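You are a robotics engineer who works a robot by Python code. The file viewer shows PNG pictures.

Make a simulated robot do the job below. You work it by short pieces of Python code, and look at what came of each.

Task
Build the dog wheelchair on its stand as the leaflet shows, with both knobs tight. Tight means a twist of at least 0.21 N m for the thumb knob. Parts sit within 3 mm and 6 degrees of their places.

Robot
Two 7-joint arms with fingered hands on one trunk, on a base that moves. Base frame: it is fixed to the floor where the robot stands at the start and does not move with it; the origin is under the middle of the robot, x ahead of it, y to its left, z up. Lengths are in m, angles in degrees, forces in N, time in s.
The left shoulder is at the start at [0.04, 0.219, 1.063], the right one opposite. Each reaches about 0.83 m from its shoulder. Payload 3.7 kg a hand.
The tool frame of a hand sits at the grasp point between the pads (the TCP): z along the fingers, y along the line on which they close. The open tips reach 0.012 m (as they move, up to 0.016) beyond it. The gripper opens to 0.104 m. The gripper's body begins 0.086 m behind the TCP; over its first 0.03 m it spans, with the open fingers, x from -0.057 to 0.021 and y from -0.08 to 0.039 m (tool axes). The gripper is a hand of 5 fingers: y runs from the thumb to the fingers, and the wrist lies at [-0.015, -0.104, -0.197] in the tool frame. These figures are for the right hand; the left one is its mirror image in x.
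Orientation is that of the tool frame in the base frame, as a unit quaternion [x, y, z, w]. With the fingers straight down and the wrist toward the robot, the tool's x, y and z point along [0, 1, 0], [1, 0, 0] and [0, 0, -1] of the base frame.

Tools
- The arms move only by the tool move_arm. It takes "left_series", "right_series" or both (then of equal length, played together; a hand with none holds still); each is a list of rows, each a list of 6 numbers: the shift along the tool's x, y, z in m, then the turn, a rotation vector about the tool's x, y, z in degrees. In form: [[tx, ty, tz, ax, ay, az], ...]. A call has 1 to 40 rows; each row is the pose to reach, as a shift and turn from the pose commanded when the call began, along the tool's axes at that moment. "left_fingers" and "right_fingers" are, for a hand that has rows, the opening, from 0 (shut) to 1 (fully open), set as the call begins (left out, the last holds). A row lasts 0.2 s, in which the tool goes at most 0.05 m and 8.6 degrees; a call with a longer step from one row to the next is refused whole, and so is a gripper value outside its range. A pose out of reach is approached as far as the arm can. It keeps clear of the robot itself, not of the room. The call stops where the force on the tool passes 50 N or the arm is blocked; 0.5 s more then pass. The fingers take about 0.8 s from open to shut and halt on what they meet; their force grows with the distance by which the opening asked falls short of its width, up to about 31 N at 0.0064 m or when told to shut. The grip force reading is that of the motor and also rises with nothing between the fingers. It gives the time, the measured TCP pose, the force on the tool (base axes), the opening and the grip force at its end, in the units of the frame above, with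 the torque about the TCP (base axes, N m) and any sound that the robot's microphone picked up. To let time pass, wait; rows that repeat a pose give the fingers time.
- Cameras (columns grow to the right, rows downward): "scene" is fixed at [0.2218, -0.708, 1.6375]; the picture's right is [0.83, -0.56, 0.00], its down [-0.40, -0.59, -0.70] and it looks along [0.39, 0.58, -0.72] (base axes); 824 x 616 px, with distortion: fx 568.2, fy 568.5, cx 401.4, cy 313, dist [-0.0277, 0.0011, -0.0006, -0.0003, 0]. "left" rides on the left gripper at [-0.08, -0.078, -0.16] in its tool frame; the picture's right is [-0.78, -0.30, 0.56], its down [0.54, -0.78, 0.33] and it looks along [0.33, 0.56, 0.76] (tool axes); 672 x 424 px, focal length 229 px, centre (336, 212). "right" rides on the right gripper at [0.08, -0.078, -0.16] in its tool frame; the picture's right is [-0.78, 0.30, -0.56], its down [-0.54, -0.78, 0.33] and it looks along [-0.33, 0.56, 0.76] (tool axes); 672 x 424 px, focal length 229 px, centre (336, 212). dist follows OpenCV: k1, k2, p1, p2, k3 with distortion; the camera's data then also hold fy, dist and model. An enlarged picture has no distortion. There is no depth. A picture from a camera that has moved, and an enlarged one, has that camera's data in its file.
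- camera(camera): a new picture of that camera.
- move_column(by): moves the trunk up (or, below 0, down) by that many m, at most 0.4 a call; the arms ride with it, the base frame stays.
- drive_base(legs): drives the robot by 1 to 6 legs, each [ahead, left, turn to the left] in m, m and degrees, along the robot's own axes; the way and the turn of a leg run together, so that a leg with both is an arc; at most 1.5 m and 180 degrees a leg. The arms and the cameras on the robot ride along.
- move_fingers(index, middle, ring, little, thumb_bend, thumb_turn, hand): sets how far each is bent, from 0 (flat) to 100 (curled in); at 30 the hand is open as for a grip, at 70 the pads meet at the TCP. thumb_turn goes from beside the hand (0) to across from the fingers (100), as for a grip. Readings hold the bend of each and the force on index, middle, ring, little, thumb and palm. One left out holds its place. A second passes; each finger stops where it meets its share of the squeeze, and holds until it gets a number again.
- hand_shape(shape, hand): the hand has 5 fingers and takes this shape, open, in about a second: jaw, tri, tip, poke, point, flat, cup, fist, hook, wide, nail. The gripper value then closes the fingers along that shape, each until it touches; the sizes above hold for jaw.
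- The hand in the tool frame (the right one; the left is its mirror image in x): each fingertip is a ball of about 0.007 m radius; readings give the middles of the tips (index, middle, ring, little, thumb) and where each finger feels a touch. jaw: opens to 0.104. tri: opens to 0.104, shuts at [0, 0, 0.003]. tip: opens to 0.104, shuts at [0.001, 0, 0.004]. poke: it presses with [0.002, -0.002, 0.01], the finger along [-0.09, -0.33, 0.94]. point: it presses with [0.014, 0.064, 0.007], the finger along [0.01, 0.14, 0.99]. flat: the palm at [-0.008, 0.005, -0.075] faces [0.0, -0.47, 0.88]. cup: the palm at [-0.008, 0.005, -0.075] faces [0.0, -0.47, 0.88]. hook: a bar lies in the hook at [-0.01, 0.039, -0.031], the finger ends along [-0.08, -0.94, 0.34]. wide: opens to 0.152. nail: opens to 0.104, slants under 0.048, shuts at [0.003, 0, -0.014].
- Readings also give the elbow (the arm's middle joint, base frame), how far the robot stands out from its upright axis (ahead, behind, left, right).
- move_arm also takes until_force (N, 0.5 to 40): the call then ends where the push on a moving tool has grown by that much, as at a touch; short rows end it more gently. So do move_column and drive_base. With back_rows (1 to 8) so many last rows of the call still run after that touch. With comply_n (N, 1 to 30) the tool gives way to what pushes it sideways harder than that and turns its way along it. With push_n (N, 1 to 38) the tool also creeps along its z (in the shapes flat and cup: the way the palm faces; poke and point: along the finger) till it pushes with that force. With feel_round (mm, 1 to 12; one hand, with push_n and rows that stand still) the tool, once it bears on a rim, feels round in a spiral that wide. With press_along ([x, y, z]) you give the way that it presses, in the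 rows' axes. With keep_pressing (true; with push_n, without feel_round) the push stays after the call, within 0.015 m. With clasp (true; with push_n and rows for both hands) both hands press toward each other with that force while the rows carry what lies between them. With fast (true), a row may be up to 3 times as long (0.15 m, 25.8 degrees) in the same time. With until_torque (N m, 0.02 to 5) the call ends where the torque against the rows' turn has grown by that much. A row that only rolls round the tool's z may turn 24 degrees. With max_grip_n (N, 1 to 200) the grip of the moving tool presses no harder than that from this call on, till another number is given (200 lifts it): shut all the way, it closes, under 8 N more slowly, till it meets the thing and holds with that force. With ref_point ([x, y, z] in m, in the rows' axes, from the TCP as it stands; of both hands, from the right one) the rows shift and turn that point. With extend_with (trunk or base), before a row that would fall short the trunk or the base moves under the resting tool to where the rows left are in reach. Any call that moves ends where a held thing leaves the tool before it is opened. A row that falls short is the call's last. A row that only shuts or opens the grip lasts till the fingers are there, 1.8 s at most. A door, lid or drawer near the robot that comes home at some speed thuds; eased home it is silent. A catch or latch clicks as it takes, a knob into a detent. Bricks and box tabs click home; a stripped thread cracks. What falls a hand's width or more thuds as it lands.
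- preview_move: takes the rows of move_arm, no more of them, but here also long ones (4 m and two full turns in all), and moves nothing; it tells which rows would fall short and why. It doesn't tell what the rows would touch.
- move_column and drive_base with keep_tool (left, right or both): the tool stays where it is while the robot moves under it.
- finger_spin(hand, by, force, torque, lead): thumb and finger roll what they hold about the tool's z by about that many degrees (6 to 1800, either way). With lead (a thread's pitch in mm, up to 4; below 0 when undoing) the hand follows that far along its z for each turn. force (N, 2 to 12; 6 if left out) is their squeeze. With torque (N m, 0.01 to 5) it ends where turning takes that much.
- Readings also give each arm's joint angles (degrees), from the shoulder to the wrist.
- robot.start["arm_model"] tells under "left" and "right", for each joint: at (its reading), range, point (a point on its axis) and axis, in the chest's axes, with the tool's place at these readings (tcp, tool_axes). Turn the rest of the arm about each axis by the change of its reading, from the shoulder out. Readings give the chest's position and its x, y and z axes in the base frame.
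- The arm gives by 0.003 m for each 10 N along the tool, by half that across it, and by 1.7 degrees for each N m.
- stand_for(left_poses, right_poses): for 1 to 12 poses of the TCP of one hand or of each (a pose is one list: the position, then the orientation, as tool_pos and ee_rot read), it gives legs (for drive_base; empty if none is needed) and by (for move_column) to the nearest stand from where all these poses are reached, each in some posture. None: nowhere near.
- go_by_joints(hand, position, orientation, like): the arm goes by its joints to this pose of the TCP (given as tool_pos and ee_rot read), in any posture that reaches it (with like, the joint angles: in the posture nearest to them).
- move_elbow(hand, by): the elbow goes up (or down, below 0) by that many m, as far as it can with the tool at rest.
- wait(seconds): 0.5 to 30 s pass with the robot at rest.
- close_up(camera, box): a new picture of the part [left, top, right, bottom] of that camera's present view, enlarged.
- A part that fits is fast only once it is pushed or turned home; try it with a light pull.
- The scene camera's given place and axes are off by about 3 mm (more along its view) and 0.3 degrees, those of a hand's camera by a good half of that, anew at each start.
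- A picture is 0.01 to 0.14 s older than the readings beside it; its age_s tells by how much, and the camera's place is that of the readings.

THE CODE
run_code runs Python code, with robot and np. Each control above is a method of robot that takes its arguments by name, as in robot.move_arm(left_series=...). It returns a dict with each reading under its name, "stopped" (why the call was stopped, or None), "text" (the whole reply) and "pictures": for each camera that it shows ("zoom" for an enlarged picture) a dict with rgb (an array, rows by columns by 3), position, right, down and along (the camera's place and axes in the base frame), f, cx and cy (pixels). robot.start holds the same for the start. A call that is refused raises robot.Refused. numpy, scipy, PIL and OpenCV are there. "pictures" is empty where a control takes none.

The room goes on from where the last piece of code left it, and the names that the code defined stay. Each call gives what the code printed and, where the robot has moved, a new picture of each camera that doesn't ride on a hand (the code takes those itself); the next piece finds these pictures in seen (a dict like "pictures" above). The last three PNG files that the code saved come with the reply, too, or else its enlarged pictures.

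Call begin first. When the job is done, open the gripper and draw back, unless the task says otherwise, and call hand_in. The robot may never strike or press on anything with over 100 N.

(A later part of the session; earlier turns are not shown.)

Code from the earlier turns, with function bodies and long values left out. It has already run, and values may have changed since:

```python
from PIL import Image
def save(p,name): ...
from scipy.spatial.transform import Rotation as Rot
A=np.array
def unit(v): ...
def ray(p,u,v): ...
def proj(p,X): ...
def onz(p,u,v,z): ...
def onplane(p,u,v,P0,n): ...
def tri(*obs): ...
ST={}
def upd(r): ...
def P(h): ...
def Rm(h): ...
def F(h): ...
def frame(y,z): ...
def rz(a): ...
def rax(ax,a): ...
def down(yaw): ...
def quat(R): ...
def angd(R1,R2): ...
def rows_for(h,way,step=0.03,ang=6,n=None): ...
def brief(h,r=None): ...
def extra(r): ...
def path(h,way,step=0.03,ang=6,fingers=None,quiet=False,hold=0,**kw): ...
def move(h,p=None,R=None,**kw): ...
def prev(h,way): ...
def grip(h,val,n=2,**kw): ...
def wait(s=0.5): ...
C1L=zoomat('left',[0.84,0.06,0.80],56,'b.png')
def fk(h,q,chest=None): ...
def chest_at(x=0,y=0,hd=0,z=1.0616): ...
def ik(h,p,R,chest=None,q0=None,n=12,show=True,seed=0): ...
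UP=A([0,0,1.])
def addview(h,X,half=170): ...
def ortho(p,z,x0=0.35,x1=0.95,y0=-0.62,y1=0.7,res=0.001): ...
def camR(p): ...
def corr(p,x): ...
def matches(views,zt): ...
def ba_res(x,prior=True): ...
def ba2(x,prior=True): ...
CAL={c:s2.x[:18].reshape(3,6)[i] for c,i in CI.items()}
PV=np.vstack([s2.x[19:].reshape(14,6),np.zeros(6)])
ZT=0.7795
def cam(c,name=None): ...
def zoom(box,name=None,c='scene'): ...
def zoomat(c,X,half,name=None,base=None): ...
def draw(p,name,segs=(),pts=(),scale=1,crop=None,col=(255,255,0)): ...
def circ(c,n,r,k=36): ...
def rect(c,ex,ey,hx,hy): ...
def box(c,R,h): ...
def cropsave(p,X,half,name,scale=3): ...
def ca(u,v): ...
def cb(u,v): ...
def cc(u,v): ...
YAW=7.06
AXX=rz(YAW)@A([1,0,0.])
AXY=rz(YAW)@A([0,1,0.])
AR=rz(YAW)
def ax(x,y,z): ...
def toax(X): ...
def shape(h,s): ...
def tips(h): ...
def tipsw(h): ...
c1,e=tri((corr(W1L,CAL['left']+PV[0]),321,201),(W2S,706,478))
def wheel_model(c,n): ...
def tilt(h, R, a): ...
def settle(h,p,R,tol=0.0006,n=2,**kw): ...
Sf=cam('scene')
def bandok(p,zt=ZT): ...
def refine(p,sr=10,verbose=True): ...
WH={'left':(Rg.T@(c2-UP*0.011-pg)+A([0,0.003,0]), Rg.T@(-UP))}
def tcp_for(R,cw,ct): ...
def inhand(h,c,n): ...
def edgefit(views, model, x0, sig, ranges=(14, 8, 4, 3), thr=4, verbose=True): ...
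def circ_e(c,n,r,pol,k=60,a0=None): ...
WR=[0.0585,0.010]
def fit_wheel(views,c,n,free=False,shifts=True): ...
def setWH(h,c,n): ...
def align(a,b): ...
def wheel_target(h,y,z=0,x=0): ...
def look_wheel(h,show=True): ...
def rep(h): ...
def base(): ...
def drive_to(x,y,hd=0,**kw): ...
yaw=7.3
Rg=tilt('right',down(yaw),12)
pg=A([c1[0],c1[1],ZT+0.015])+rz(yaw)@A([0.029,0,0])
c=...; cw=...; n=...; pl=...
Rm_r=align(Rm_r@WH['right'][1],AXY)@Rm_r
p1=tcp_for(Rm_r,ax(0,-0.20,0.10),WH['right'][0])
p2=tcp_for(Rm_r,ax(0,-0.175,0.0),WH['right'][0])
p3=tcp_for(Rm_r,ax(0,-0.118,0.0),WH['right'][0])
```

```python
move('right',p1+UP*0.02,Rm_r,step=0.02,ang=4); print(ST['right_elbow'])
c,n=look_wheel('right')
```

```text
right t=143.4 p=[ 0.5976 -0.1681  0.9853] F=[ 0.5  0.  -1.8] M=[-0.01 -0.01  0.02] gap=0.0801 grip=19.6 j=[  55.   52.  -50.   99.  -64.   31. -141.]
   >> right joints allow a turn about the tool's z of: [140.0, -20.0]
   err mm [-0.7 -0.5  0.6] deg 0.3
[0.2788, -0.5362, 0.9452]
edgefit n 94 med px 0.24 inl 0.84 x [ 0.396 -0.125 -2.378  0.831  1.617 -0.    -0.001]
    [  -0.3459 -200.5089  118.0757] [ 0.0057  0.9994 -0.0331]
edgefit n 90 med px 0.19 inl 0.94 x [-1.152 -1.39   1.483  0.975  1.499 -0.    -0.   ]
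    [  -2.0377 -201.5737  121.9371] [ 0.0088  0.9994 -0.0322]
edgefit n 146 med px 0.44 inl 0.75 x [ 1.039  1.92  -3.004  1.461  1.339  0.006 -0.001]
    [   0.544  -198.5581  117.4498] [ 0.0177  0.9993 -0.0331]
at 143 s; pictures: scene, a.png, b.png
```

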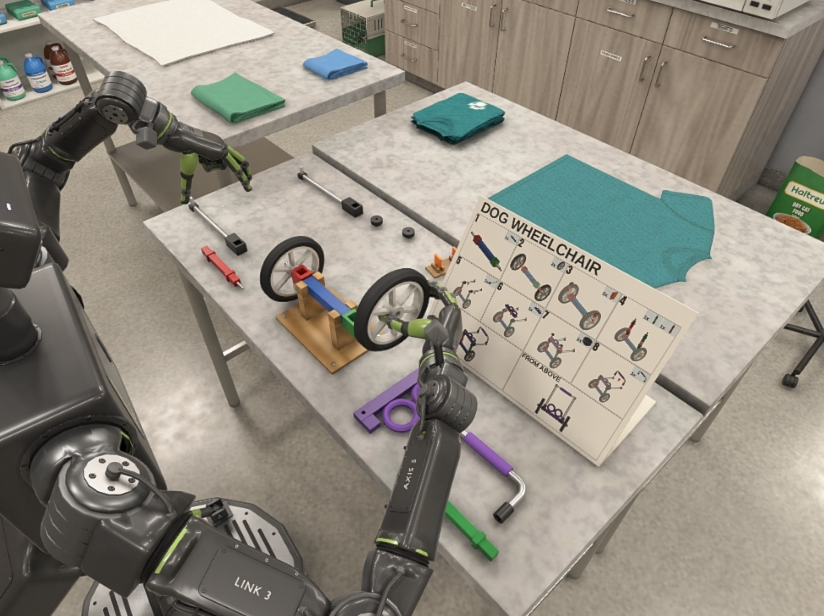

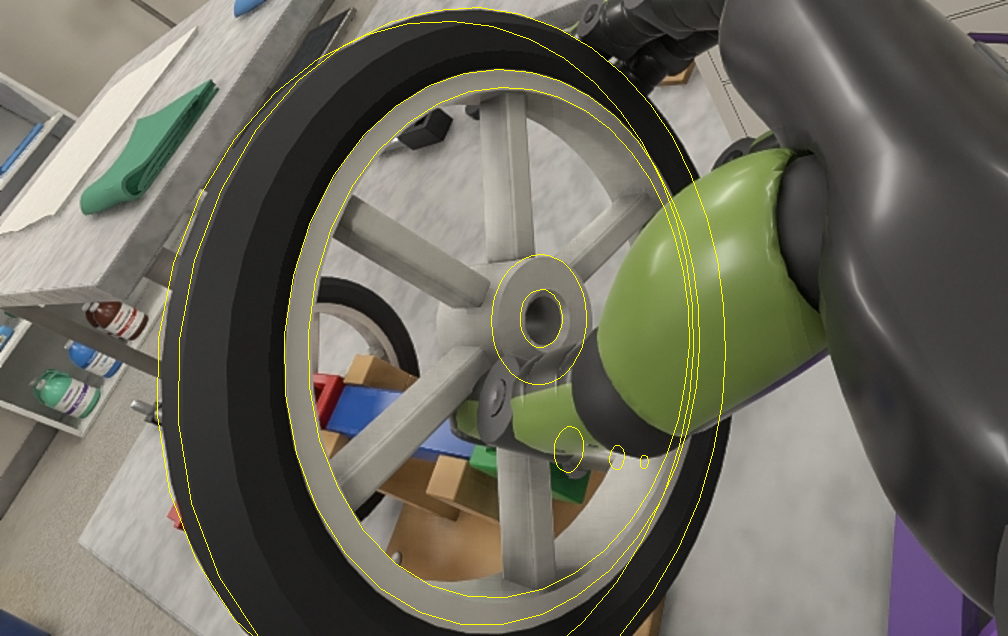

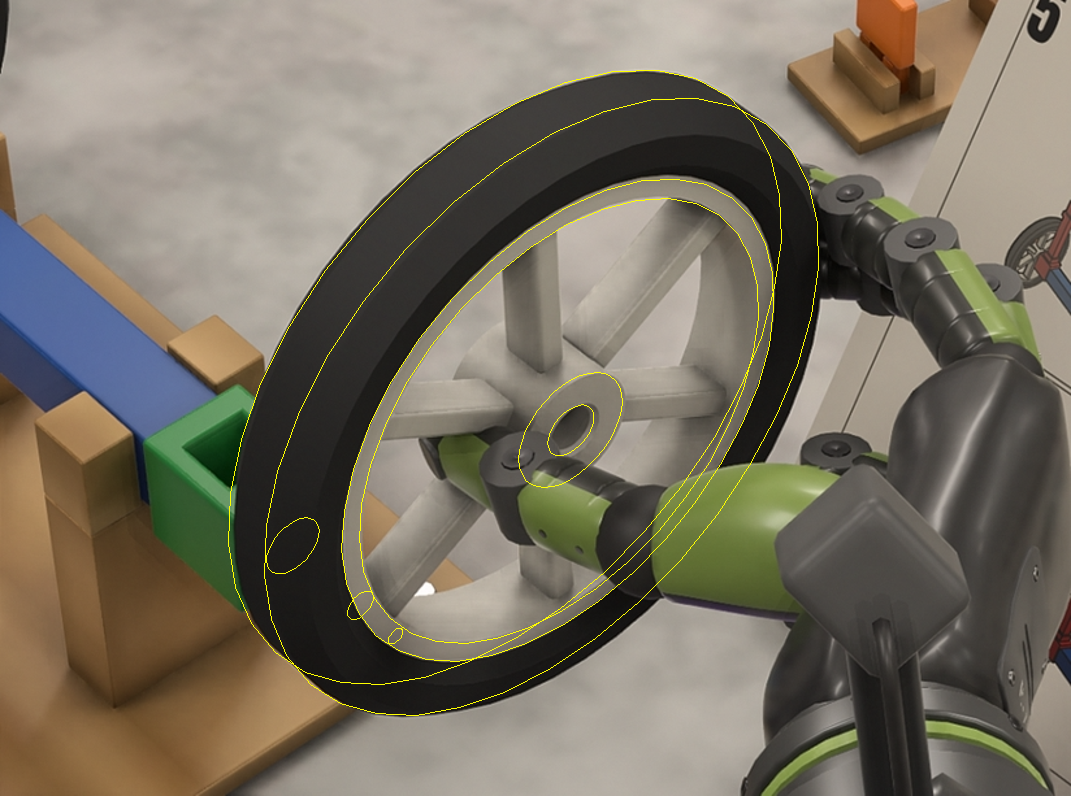

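```python
WR[0]=0.0589
setWH('right',c,n)
p,R=wheel_target('right',0.178,0.04); move('right',p,R,step=0.012)
p,R=wheel_target('right',0.172,0.0); move('right',p,R,step=0.005,until_force=4); print(ST['right_elbow'])
c,n=look_wheel('right')
```

```text
right t=145.2 p=[ 0.5939 -0.1458  0.9069] F=[ 0.   0.2 -1.2] M=[-0.02 -0.08 -0.05] gap=0.0791 grip=19.9 j=[  43.   45.  -46.   95.  -61.   30. -155.]
   >> right joints allow a turn about the tool's z of: [150.0, -10.0]
   err mm [-0.7  1.5 -0.8] deg 0.27
right t=147.3 p=[ 0.5944 -0.1424  0.8666] F=[-0.3 -0.1 -1.5] M=[ 0.02 -0.07 -0.01] gap=0.0796 grip=19.8 j=[  38.   42.  -44.   92.  -60.   30. -162.]
   >> right joints allow a turn about the tool's z of: [150.0, -10.0]
   err mm [ 0.5 -1.  -0.9] deg 0.12
[0.2623, -0.494, 0.8705]
edgefit n 98 med px 0.24 inl 0.8 x [-0.632 -1.496  3.26  -0.698  0.253 -0.    -0.001]
    [  -0.3963 -174.4454    2.3313] [-0.0118  0.9999 -0.0008]
edgefit n 96 med px 0.26 inl 0.92 x [-0.09  -0.427  2.859 -0.724  0.199  0.    -0.001]
    [   0.2729 -173.451     1.9308] [-0.0118  0.9999  0.0003]
edgefit n 194 med px 0.49 inl 0.69 x [-0.593 -1.186  3.199 -0.785  0.425  0.007 -0.003]
    [  -0.3201 -174.1423    2.2704] [-0.0144  0.9999 -0.0029]
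at 147 s; pictures: scene, a.png, b.png
```

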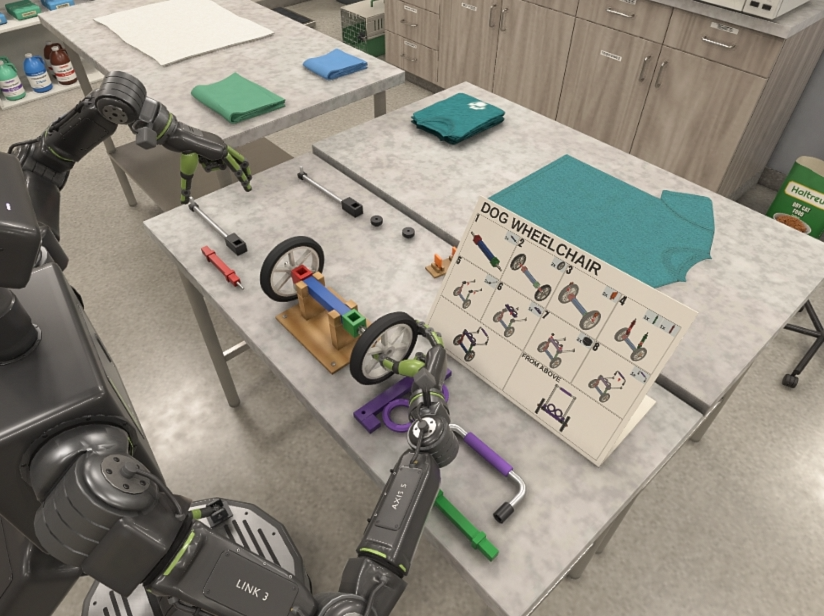

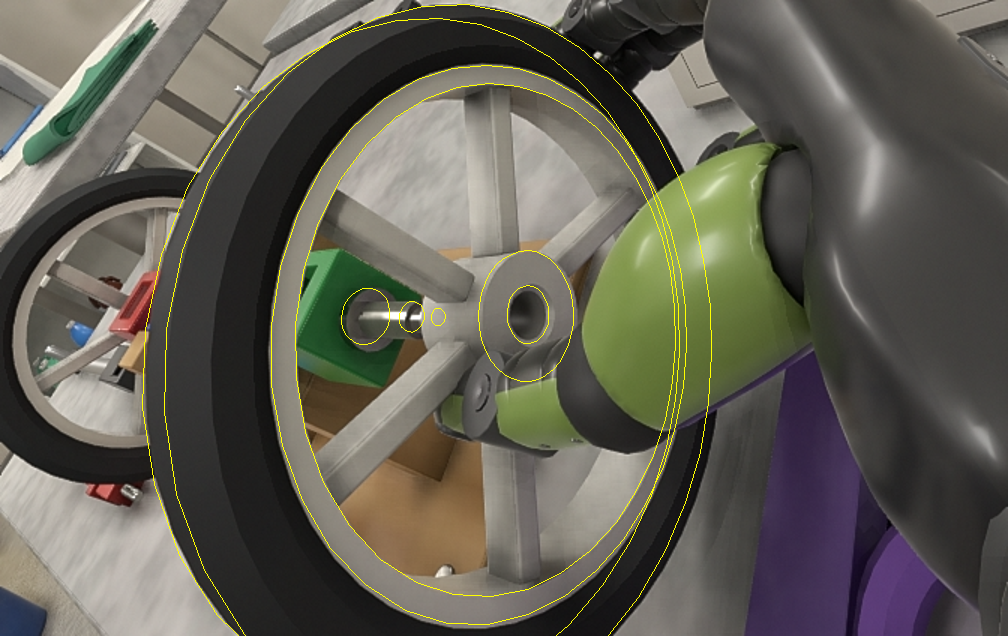

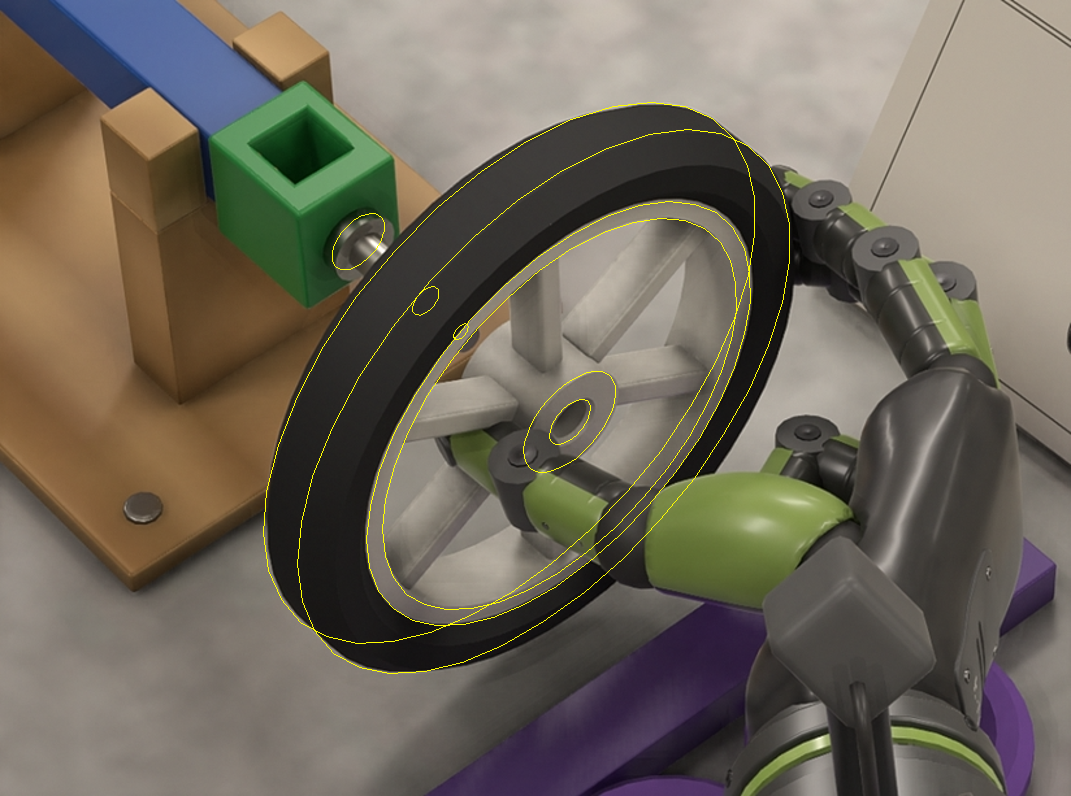

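```python
setWH('right',c,n)
p,R=wheel_target('right',0.166,0.0003); move('right',p,R,step=0.002); rep('right')
p,R=wheel_target('right',0.152,0.0003); move('right',p,R,step=0.002,until_force=5); rep('right')
if not ST['stopped']:
    move('right',P('right')+AXY*0.040,None,step=0.0015,until_force=7); rep('right')
c,n=look_wheel('right')
```

```text
right t=148.4 p=[ 0.5932 -0.1337  0.8659] F=[-0.3 -1.  -1.4] M=[ 0.03 -0.03  0.01] gap=0.0805 grip=19.2 j=[  38.   42.  -45.   92.  -61.   28. -161.]
   >> right joints allow a turn about the tool's z of: [150.0, -10.0]
   err mm [-0.5  1.   1.3] deg 0.45
   wheel [  -0.4 -165.1    1.6] F [-0.4 -1.  -1.4] M [ 0.03 -0.03  0.01] [9.6, 9.4, 0.0, 0.1, 21.5, 0.0]
right t=150.3 p=[ 0.5916 -0.1205  0.866 ] F=[-2.4 -1.4 -1.1] M=[0.03 0.   0.07] gap=0.0804 grip=20.1 j=[  38.   40.  -46.   93.  -63.   26. -160.]
   >> right joints allow a turn about the tool's z of: [150.0, -10.0]
   err mm [-0.4  0.3  1.5] deg 0.63
   wheel [  -0.3 -151.7    1.5] F [-2.6 -1.1 -1.1] M [ 0.03 -0.    0.07] [9.3, 8.5, 0.0, 0.0, 22.1, 0.0]
right t=155.9 p=[ 0.5883 -0.0835  0.8651] F=[ 1.5 -3.1 -0.8] M=[ 0.02 -0.03  0.09] gap=0.0798 grip=20.4 j=[  42.   39.  -55.   94.  -67.   19. -154.]
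   >> right joints allow a turn about the tool's z of: [150.0, -10.0]
   err mm [ 1.6 -2.7 -0.9] deg None
   wheel [   0.9 -114.5    0.7] F [ 1.1 -3.3 -0.8] M [ 0.02 -0.03  0.09] [10.0, 9.5, 0.1, 0.1, 21.2, 0.1]
edgefit n 88 med px 0.22 inl 0.84 x [-0.909 -1.472 -2.459  0.024  0.51  -0.    -0.001]
    [  -0.1469 -115.8507   -1.7849] [-0.0029  1.     -0.0024]
edgefit n 91 med px 0.21 inl 0.91 x [ 0.135  0.009 -2.947 -0.022  0.422 -0.    -0.001]
    [   1.0716 -114.5095   -2.2728] [-0.003   1.     -0.0007]
edgefit n 166 med px 0.54 inl 0.68 x [-0.55  -1.006 -2.663  0.025  1.035  0.004 -0.001]
    [   0.2671 -115.4325   -1.9892] [-0.0066  0.9999 -0.0108]
at 156 s; pictures: scene, a.png, b.png
```

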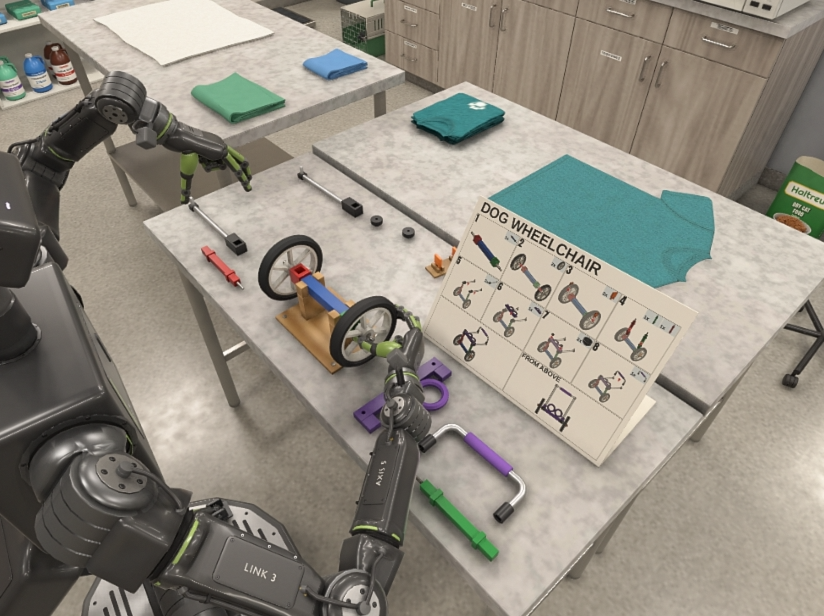

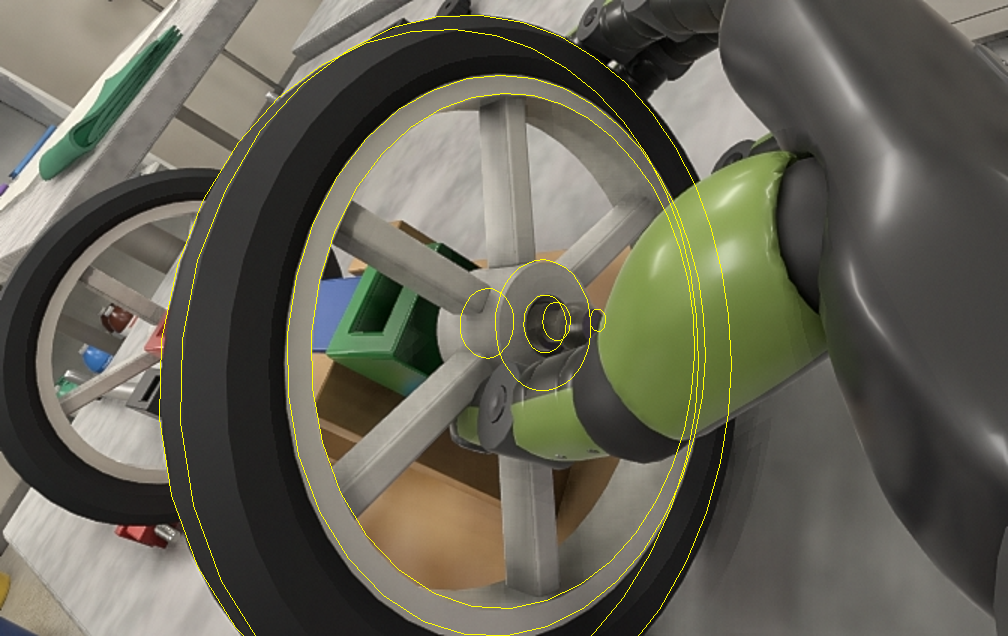

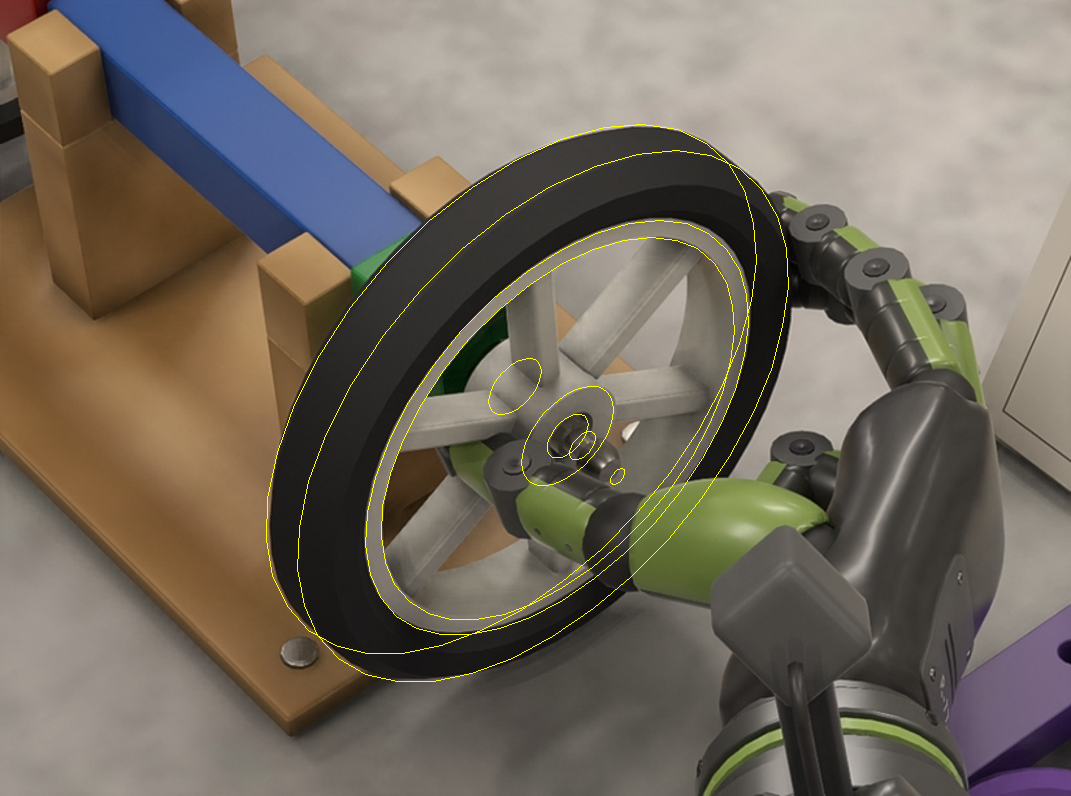

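```python
move('right',P('right')+AXY*0.004,None,step=0.0007,until_force=4); rep('right')
move('right',P('right')-AXY*0.002,None,step=0.001); rep('right')
grip('right',0.97,n=4); print(ST['right_finger forces'],tips('right').tolist())
move('right',P('right')-AXY*0.04,None,step=0.004,until_force=3)
move('right',P('right')-AXY*0.03+UP*0.03,None,step=0.01)
pr=zoomat('right',ax(0,-0.13,0),60,'a.png'); zs=zoomat('scene',ax(0,-0.06,0),69,'b.png')
```

```text
right t=157.5 p=[ 0.5882 -0.0834  0.8655] F=[ 0.7 -3.  -0.9] M=[ 0.02 -0.03  0.07] gap=0.0798 grip=19.9 j=[  42.   39.  -54.   95.  -67.   19. -154.] STOP:stopped in row 5 (right hand): the force on the tool changed by as much as was asked; the commanded pose now lies on the row's line, as far along as the tool got
   >> right joints allow a turn about the tool's z of: [150.0, -10.0] | stopped in row 5 (right hand): the force on the tool changed by as much as was asked; the commanded pose now lies on the row's line, as far along as the tool got
   err mm [ 0.4 -3.9  0.4] deg None
   wheel [   0.8 -114.4    1.1] F [ 0.3 -3.1 -0.9] M [ 0.02 -0.03  0.07] [9.6, 9.7, 0.0, 0.1, 21.9, 0.1]
right t=158.4 p=[ 0.5886 -0.0839  0.8653] F=[-1.4 -0.3 -2.9] M=[ 0.03  0.01 -0.04] gap=0.0797 grip=20.1 j=[  42.   39.  -54.   94.  -67.   20. -154.]
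   >> right joints allow a turn about the tool's z of: [150.0, -10.0]
   err mm [ 0.2  1.5 -0.2] deg None
   wheel [   1.2 -114.9    0.9] F [-1.4 -0.1 -2.9] M [ 0.03  0.01 -0.04] [9.5, 8.8, 0.0, 0.0, 21.4, 0.1]
right t=160.3 p=[ 0.5881 -0.0838  0.8655] F=[-0.3  0.   0.1] M=[-0.01  0.    0.  ] gap=0.1013 grip=0.1 j=[  42.   39.  -54.   94.  -67.   19. -154.]
   >> right joints allow a turn about the tool's z of: [150.0, -10.0]
[0.1, 0.0, 0.1, 0.0, 0.0, 0.1] [[0.0095, 0.0575, 0.0031], [-0.0087, 0.0577, 0.004], [-0.0251, -0.0068, -0.0551], [-0.0363, -0.0083, -0.0621], [-0.0005, -0.0583, 0.0022]]
right t=162.7 p=[ 0.5927 -0.1231  0.8638] F=[ 0.2  0.6 -0.4] M=[-0.04  0.02 -0.03] gap=0.1013 grip=0.1 j=[  38.   41.  -47.   93.  -61.   26. -161.]
   >> right joints allow a turn about the tool's z of: [150.0, -10.0]
   err mm [-0.3  0.4 -1.7] deg None
right t=164.3 p=[ 0.5976 -0.154   0.8961] F=[ 0.6 -0.1  0.3] M=[ 0.   -0.01  0.  ] gap=0.1013 grip=0.0 j=[  40.   45.  -44.   94.  -59.   30. -159.]
   >> right joints allow a turn about the tool's z of: [150.0, -10.0]
   err mm [ 1.2 -1.1  2.3] deg None
at 164 s; pictures: scene, a.png, b.png
```

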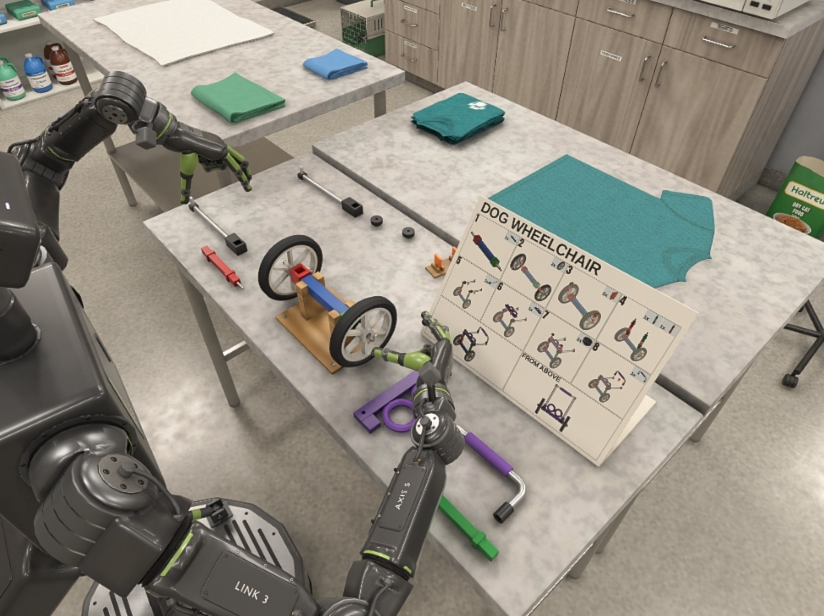

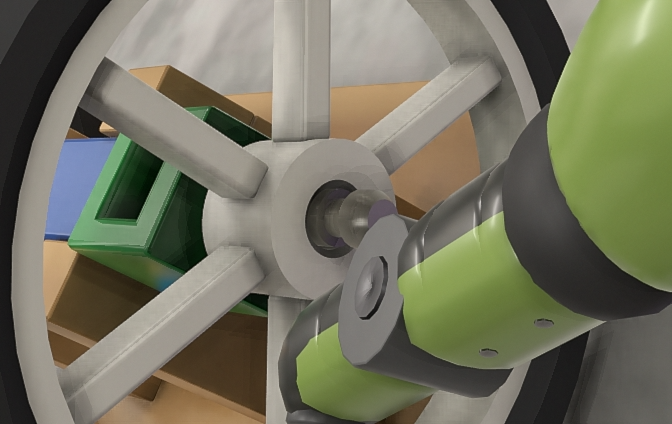

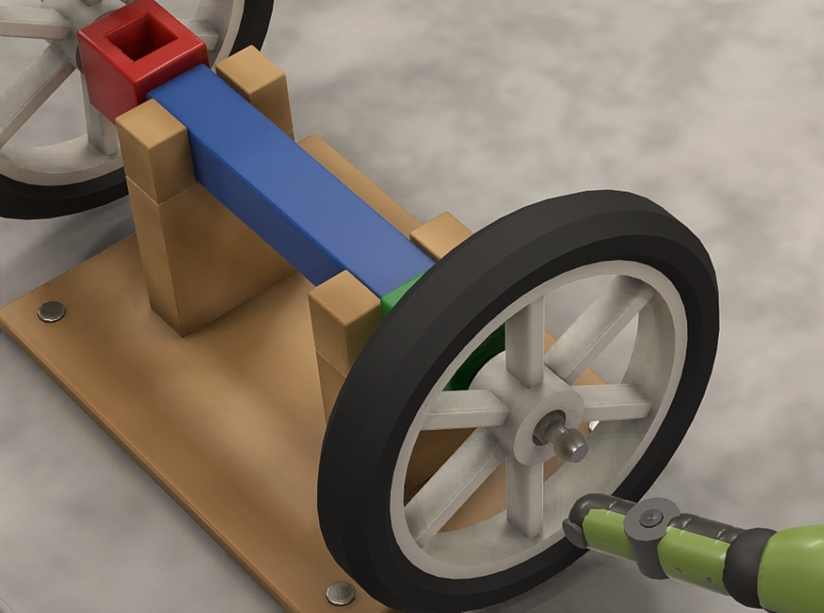

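```python
move('right',P('right')+UP*0.13-AXX*0.04,None,step=0.02)
move('right',[0.48,-0.22,1.05],down(0),step=0.02,ang=5)
Sa=dict(Sf); Sb=dict(Sf); Sa['position']=Sf['position']-A([-0.0008,0.002,0]); Sb['position']=Sf['position']-A([0.0423,0.1676,-0.006])
print('trunk corner rel base',tri((Sa,106,473),(Sb,105,393)))
C1c=corr(C1L,CAL['left']+PV[0])
CL=A([0.832,0.055,0.815])
print('I');
for b in [(0.17,0.25,0),(0.17,0.25,15),(0.15,0.3,10),(0.18,0.2,10)]:
    print(b); ik('right',CL,tilt('right',down(YAW-90),-35),chest_at(*b,1.055),n=4)
print('F')
for b in [(0.17,0.15,-45),(0.17,0.15,-70),(0.17,0.05,-60)]:
    print(b); ik('left',CL+AXX*0.035,tilt('left',down(YAW-90),-30),chest_at(*b,1.055),n=4)
```

```text
right t=166.6 p=[ 0.558  -0.157   1.0247] F=[-0.1  0.5  0.4] M=[-0.02  0.01 -0.03] gap=0.1013 grip=0.1 j=[  59.   58.  -53.  110.  -68.   26. -129.]
   >> right joints allow a turn about the tool's z of: [170.0, -30.0]
   err mm [ 0.1  1.9 -1.4] deg None
right t=170.4 p=[ 0.4805 -0.2186  1.051 ] F=[ 0.5 -0.2 -0.1] M=[-0.02  0.04 -0.01] gap=0.1013 grip=0.0 j=[ 110.   44.  -71.  120.  -98.  102. -107.]
   >> right joints allow a turn about the tool's z of: [310.0, -50.0]
   err mm [0.5 1.4 1. ] deg 0.26
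trunk corner rel base (array([ 0.078 , -0.0772,  0.8233]), array([2.002, 2.002]))
I
(0.17, 0.25, 0)
  q [  92.   21. -110.   76. -132.   85.  -21.] margin 30 elbow [ 0.51 -0.07  1.06] wrist [0.69 0.14 0.97]
  q [ 43. -10.  -9.  76. 139.  89. -83.] margin 13 elbow [0.44 0.09 0.84] wrist [0.69 0.14 0.97]
(0.17, 0.25, 15)
  q [  96.   44. -115.   93. -132.   89.  -13.] margin 26 elbow [ 0.55 -0.09  1.07] wrist [0.69 0.14 0.97]
  q [ 35.  -6.   9.  93. 133.  89. -94.] margin 17 elbow [0.45 0.13 0.81] wrist [0.69 0.14 0.97]
  q [  64.   45.  -68.   93. -157.  104.  -33.] margin 7 elbow [ 0.53 -0.1   0.96] wrist [0.69 0.14 0.97]
(0.15, 0.3, 10)
  q [  94.   42. -112.   84. -134.   83.  -21.] margin 30 elbow [ 0.51 -0.06  1.06] wrist [0.69 0.14 0.97]
  q [ 40.  -5.  11.  84. 136.  84. -95.] margin 18 elbow [0.44 0.15 0.83] wrist [0.69 0.14 0.97]
  q [  71.   43.  -77.   84. -152.   93.  -36.] margin 12 elbow [ 0.49 -0.07  0.98] wrist [0.69 0.14 0.97]
(0.18, 0.2, 10)
  q [  97.   28. -118.   86. -126.   89.  -10.] margin 26 elbow [ 0.56 -0.09  1.08] wrist [0.69 0.14 0.97]
  q [ 37.  -9.  -4.  86. 133.  94. -84.] margin 14 elbow [0.45 0.07 0.82] wrist [0.69 0.14 0.97]
  q [  84.   32.  -97.   86. -140.   99.  -19.] margin 16 elbow [ 0.56 -0.11  1.02] wrist [0.69 0.14 0.97]
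F
(0.17, 0.15, -45)
  no IK
(0.17, 0.15, -70)
  q [ 22.  87. -37.  43. 146. -84. -57.] margin 18 elbow [0.69 0.27 1.04] wrist [0.96 0.18 0.98]
  q [  99.   53.  123.   43.  -92. -102.  -93.] margin 13 elbow [0.7  0.11 1.07] wrist [0.96 0.18 0.98]
(0.17, 0.05, -60)
  q [ 46.  79. -47.  35. 131. -95. -60.] margin 20 elbow [0.68 0.22 1.01] wrist [0.96 0.18 0.98]
  q [  92.   51.  121.   35.  -88. -108.  -93.] margin 7 elbow [0.69 0.09 1.05] wrist [0.96 0.18 0.98]
at 170 s; pictures: scene
```

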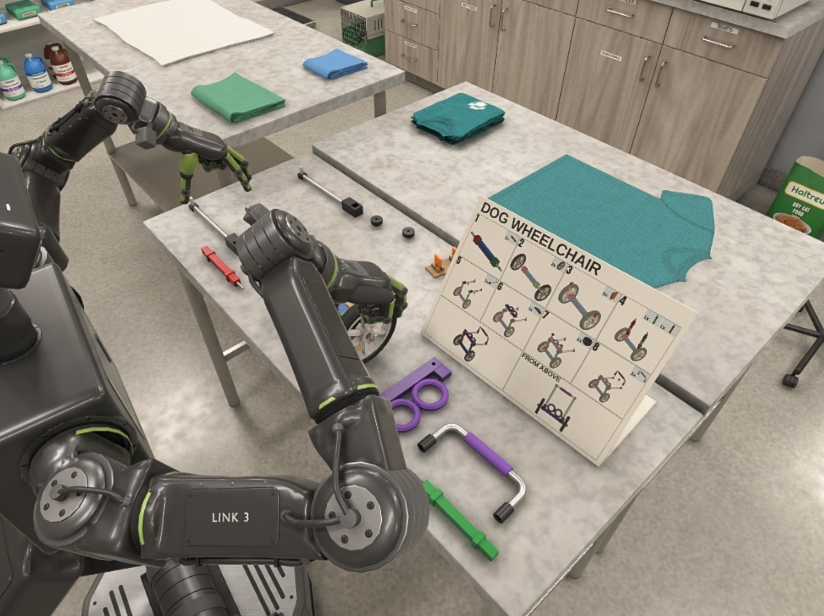

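```python
move('right',[0.38,-0.36,1.05],down(0),step=0.025)
drive_to(0.15,0.05,0)
move('left',[0.72,0.20,0.97],down(-50),step=0.025)
p=cam('left'); dx=refine(p)
K1=corr(zoomat('left',CL+AXX*0.02,56,'a.png',base=p),dx); K2=zoomat('scene',CL,69)
cropsave(K2,CL,130,'b.png')
move('left',[0.76,0.27,0.90],rax(AXX,-35)@down(-70),step=0.02)
p=cam('left'); dx=refine(p)
K3=corr(zoomat('left',CL+AXX*0.02,56,'c.png',base=p),dx)
```

```text
right t=172.8 p=[ 0.3788 -0.3615  1.0509] F=[ 0.2 -0.4 -0.5] M=[-0.01 -0.04  0.  ] gap=0.1013 grip=0.1 j=[ 110.   79.  -59.  135.  -83.  102. -124.]
   >> right joints allow a turn about the tool's z of: [260.0, -40.0]
   err mm [-1.2 -1.5  0.9] deg 0.41
base [0.1547 0.0491 0.1   ] None
left t=177.9 p=[0.719  0.2006 0.9679] F=[-1.  0.  0.] M=[0.01 0.03 0.  ] gap=0.0995 grip=0.0 j=[ 86.  39. -62.  83.  88. -78.  -7.]
   >> left joints allow a turn about the tool's z of: [70.0, -170.0]
   err mm [-1.   0.6 -2.1] deg 0.18
refine left 221 shift mm (base) [-0.14 -0.86 -1.08] rot [ 0.01 -0.01 -0.04] res 0.19
b.png (281, 215, 541, 397)
left t=179.9 p=[0.7612 0.2683 0.9015] F=[-0.2  0.4 -0.4] M=[ 0.01  0.01 -0.02] gap=0.0995 grip=0.1 j=[ 66.  37. -40.  49. 121. -80. -67.]
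   >> left joints allow a turn about the tool's z of: [20.0, -200.0]
   err mm [ 1.2 -1.7  1.5] deg 0.46
refine left 196 shift mm (base) [-1.45 -0.28 -1.07] rot [-0.05 -0.13 -0.08] res 0.24
at 180 s; pictures: scene, a.png, b.png, c.png
```

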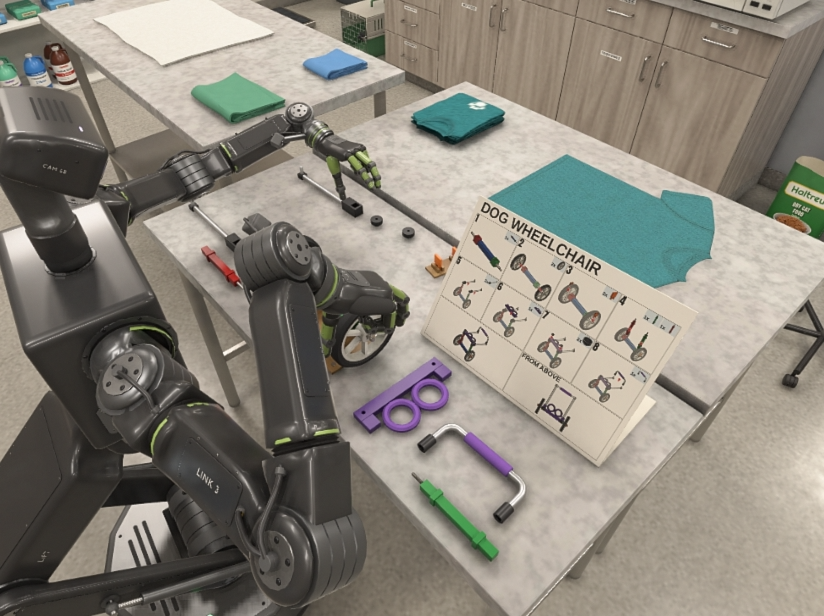

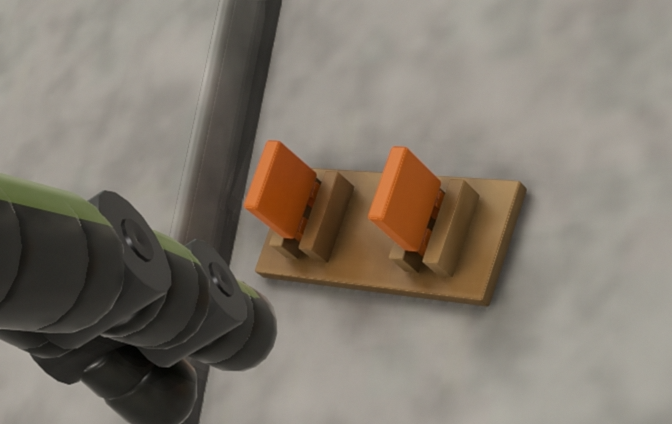

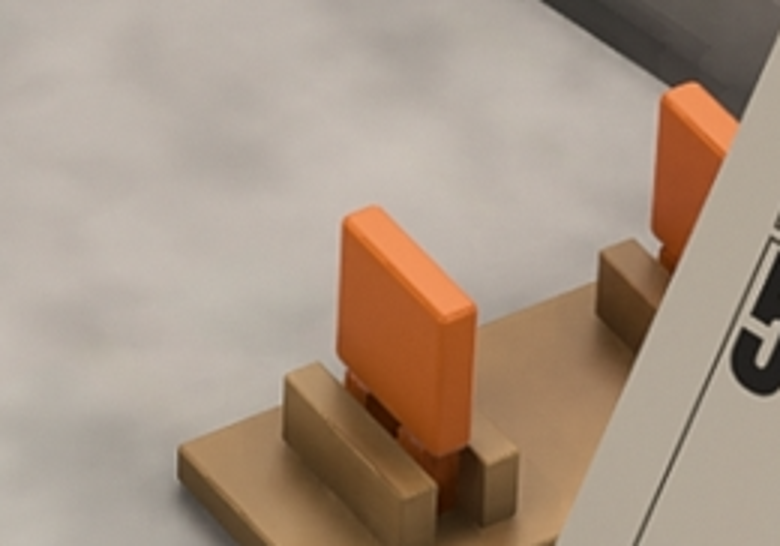

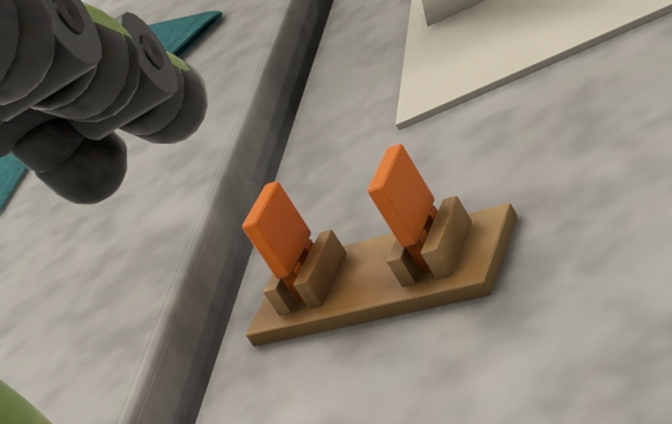

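```python
a,e=tri((K1,376,218),(K3,375,190),(K2,281+360/3,215+213/3)); print(a,e)
b,e=tri((K1,399,149),(K3,396,147),(K2,281+458/3,215+312/3)); print(b,e,np.linalg.norm(a-b))
a2,e=tri((K1,251,208),(K3,249,225),(K2,281+678/3,215+90/3)); print(a2,e)
def box_e(c,R,h,v,k=10,sil=True,skip=(),trim=0.8):
    out=[]; d=R.T@(v['position']-c)
    for i in range(3):
        j,l=(i+1)%3,(i+2)%3
        for sj in(1,-1):
            for sl in(1,-1):
                vj=sj*d[j]>h[j]; vl=sl*d[l]>h[l]
                if (vj==vl and (sil or not vj)) or (j,sj) in skip or (l,sl) in skip: continue
                t=np.linspace(-trim,trim,k)[:,None]
                pts=c+R[:,i]*h[i]*t+R[:,j]*h[j]*sj+R[:,l]*h[l]*sl
                out.append((pts,np.tile(unit(R[:,j]*sj+R[:,l]*sl),(k,1)),np.tile(R[:,i],(k,1)),0))
    return out
def fit_box(views,c,R,h,sig=(3,3,3,3,3,3),hs=(.01,.01,.01),ranges=(10,6,3),skip=(),extra_boxes=(),sil=True,thr=4):
    c=A(c,float);h=A(h,float)
    def pose(x): return c+x[:3]*1e-3,Rot.from_rotvec(np.radians(x[3:6])).as_matrix()@R,h+x[6:]*1e-3
    # keep the edge set fixed by using a slightly lazy visibility (from the start pose)
    def model(x,k):
        cc,RR,hh=pose(x); out=[]
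        for off,hb,sk in [(np.zeros(3),None,skip)]+list(extra_boxes):
            h0=h if hb is None else A(hb); h1=hh if hb is None else A(hb)
            for pts,o,t,pol in box_e(c+R@off,R,h0,views[k],skip=sk,sil=sil):
                loc=(pts-c-R@off)@R/h0*h1+off
                out.append((cc+loc@RR.T,o@R@RR.T,t@R@RR.T,pol))
        return out
    x=edgefit(views,model,np.zeros(9),A(list(sig)+list(hs),float),ranges=ranges,thr=thr)
    return pose(x)
cN,RN,hN=fit_box([K1,K3,K2,C1c],(a+b)/2-UP*0.012,AR,[0.003,0.012,0.012],hs=(1,1,2))
print(cN,hN,Rot.from_matrix(RN).as_euler('xyz',degrees=True))
cF,RF,hF=fit_box([K1,K3,C1c],cN+a2-a,AR,hN)
print(cF,hF,Rot.from_matrix(RF).as_euler('xyz',degrees=True))
ims=[draw(v,None,box(cN,RN,hN)+box(cF,RF,hF),scale=1) for v in (K1,K3,C1c)]
def montage(ims,name,cols=2):
    w=max(i.width for i in ims);h=max(i.height for i in ims); rows=(len(ims)+cols-1)//cols
    m=Image.new('RGB',(w*cols,h*rows))
    for k,i in enumerate(ims): m.paste(i,((k%cols)*w,(k//cols)*h))
    m.save(name)
montage(ims,'a.png')
```

```text
[0.8318 0.0617 0.8206] [0.1521 0.1264 0.0973]
[0.8301 0.0393 0.8208] [0.1733 0.2934 0.1311] 0.022400355676231463
[0.8795 0.0583 0.8207] [0.2047 0.1441 0.0886]
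edgefit n 236 med px 0.27 inl 0.93 x [  0.071  -0.14    1.038   0.338   0.577 -10.958  -0.55   -0.377  -0.699]
[0.831  0.0504 0.8097] [0.0025 0.0116 0.0113] [ 0.3533  0.5668 -3.8963]
edgefit n 171 med px 0.24 inl 0.94 x [ -0.001   0.038   0.185   0.382   0.933 -11.016   0.      0.003   0.001]
[0.8787 0.047  0.81  ] [0.0025 0.0116 0.0113] [ 0.4066  0.9212 -3.953 ]
at 180 s; pictures: a.png
```

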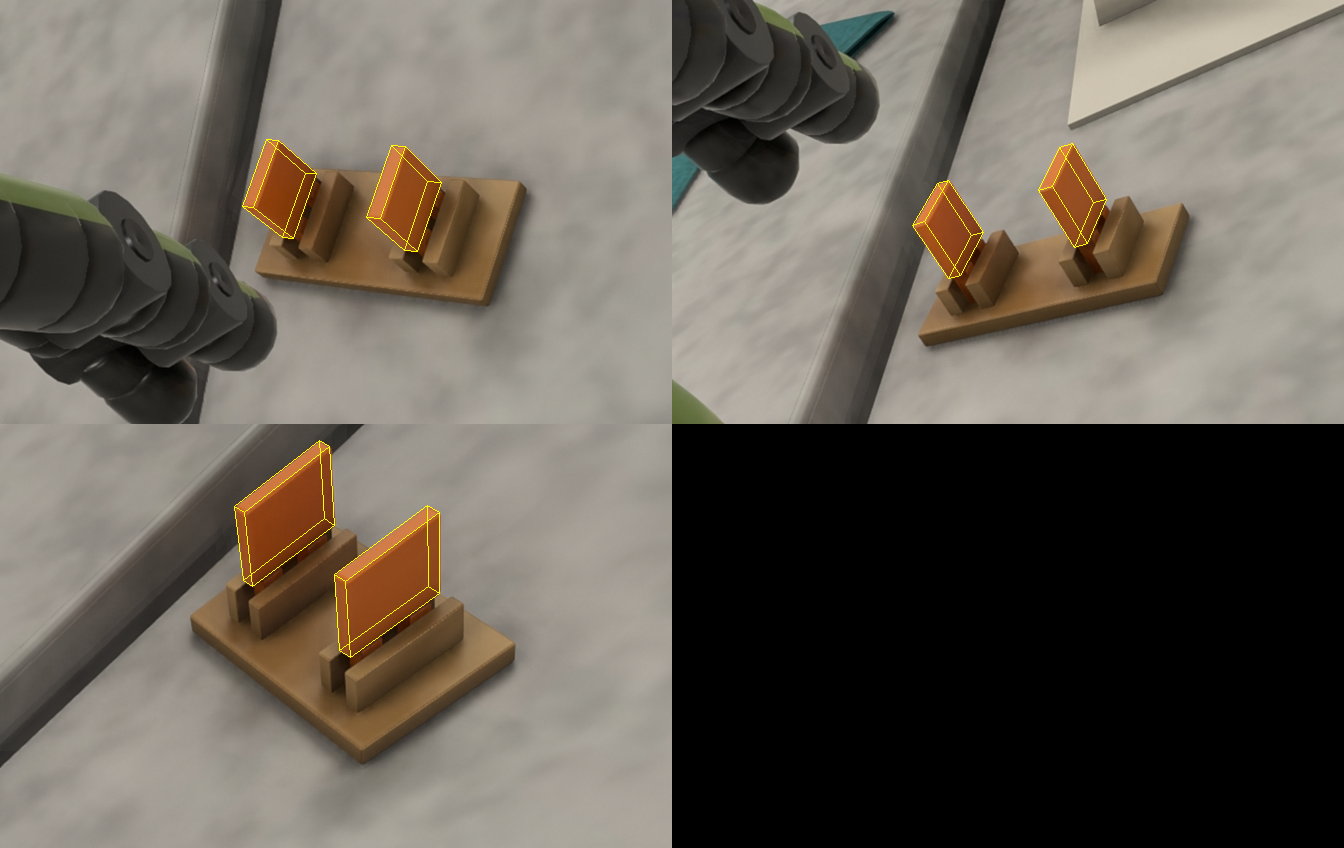

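```python
move('left',[0.70,0.25,1.0],down(-50),step=0.02)
shape('left','tip')
for g in (0.5,0.38,0.24,0.38):
    upd(robot.move_arm(left_series=[[0]*6],left_fingers=g)); print(g,ST['left_finger_gap'],tips('left').tolist(),ST['left_bend'])
z=zoomat('scene',P('left')+UP*0.04,69); draw(z,'a.png',pts=tipsw('left'))
pl=zoomat('left',P('left'),110); draw(pl,'b.png',pts=tipsw('left'),scale=1.3);
```

```text
left t=182.1 p=[0.6996 0.2507 1.003 ] F=[-0.4  0.2 -0.3] M=[0.   0.02 0.03] gap=0.0995 grip=0.0 j=[ 88.  45. -58.  85.  92. -84. -10.]
   >> left joints allow a turn about the tool's z of: [70.0, -170.0]
   err mm [-0.4  0.7  3. ] deg 0.35
tip 0.0943 [[-0.0006, 0.0581, 0.0035], [0.0092, -0.0037, -0.0443], [0.0246, -0.0071, -0.0551], [0.036, -0.0082, -0.0614], [0.0, -0.0588, 0.0023]]
0.5 0.0512 [[-0.0002, 0.0329, 0.0034], [0.0086, -0.0035, -0.0464], [0.025, -0.0063, -0.0565], [0.036, -0.0082, -0.0614], [0.0004, -0.0338, 0.0025]] [50.0, 93.0, 95.0, 96.0, 50.0, 100.0]
0.38 0.0376 [[-0.0014, 0.0246, 0.0038], [0.009, -0.0043, -0.0475], [0.025, -0.0063, -0.0565], [0.036, -0.0082, -0.0614], [-0.0001, -0.0258, 0.0023]] [56.0, 93.0, 95.0, 97.0, 56.0, 100.0]
0.24 0.0221 [[0.0004, 0.0181, 0.0038], [0.0096, -0.0043, -0.0477], [0.0249, -0.0068, -0.0549], [0.036, -0.0082, -0.0614], [-0.0003, -0.0204, 0.0031]] [61.0, 93.0, 95.0, 96.0, 62.0, 100.0]
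0.38 0.0392 [[0.001, 0.0265, 0.004], [0.0096, -0.0043, -0.0477], [0.0249, -0.0068, -0.0549], [0.036, -0.0082, -0.0614], [-0.0001, -0.0281, 0.0033]] [54.0, 93.0, 95.0, 96.0, 55.0, 100.0]
at 188 s; pictures: scene, a.png, b.png
```

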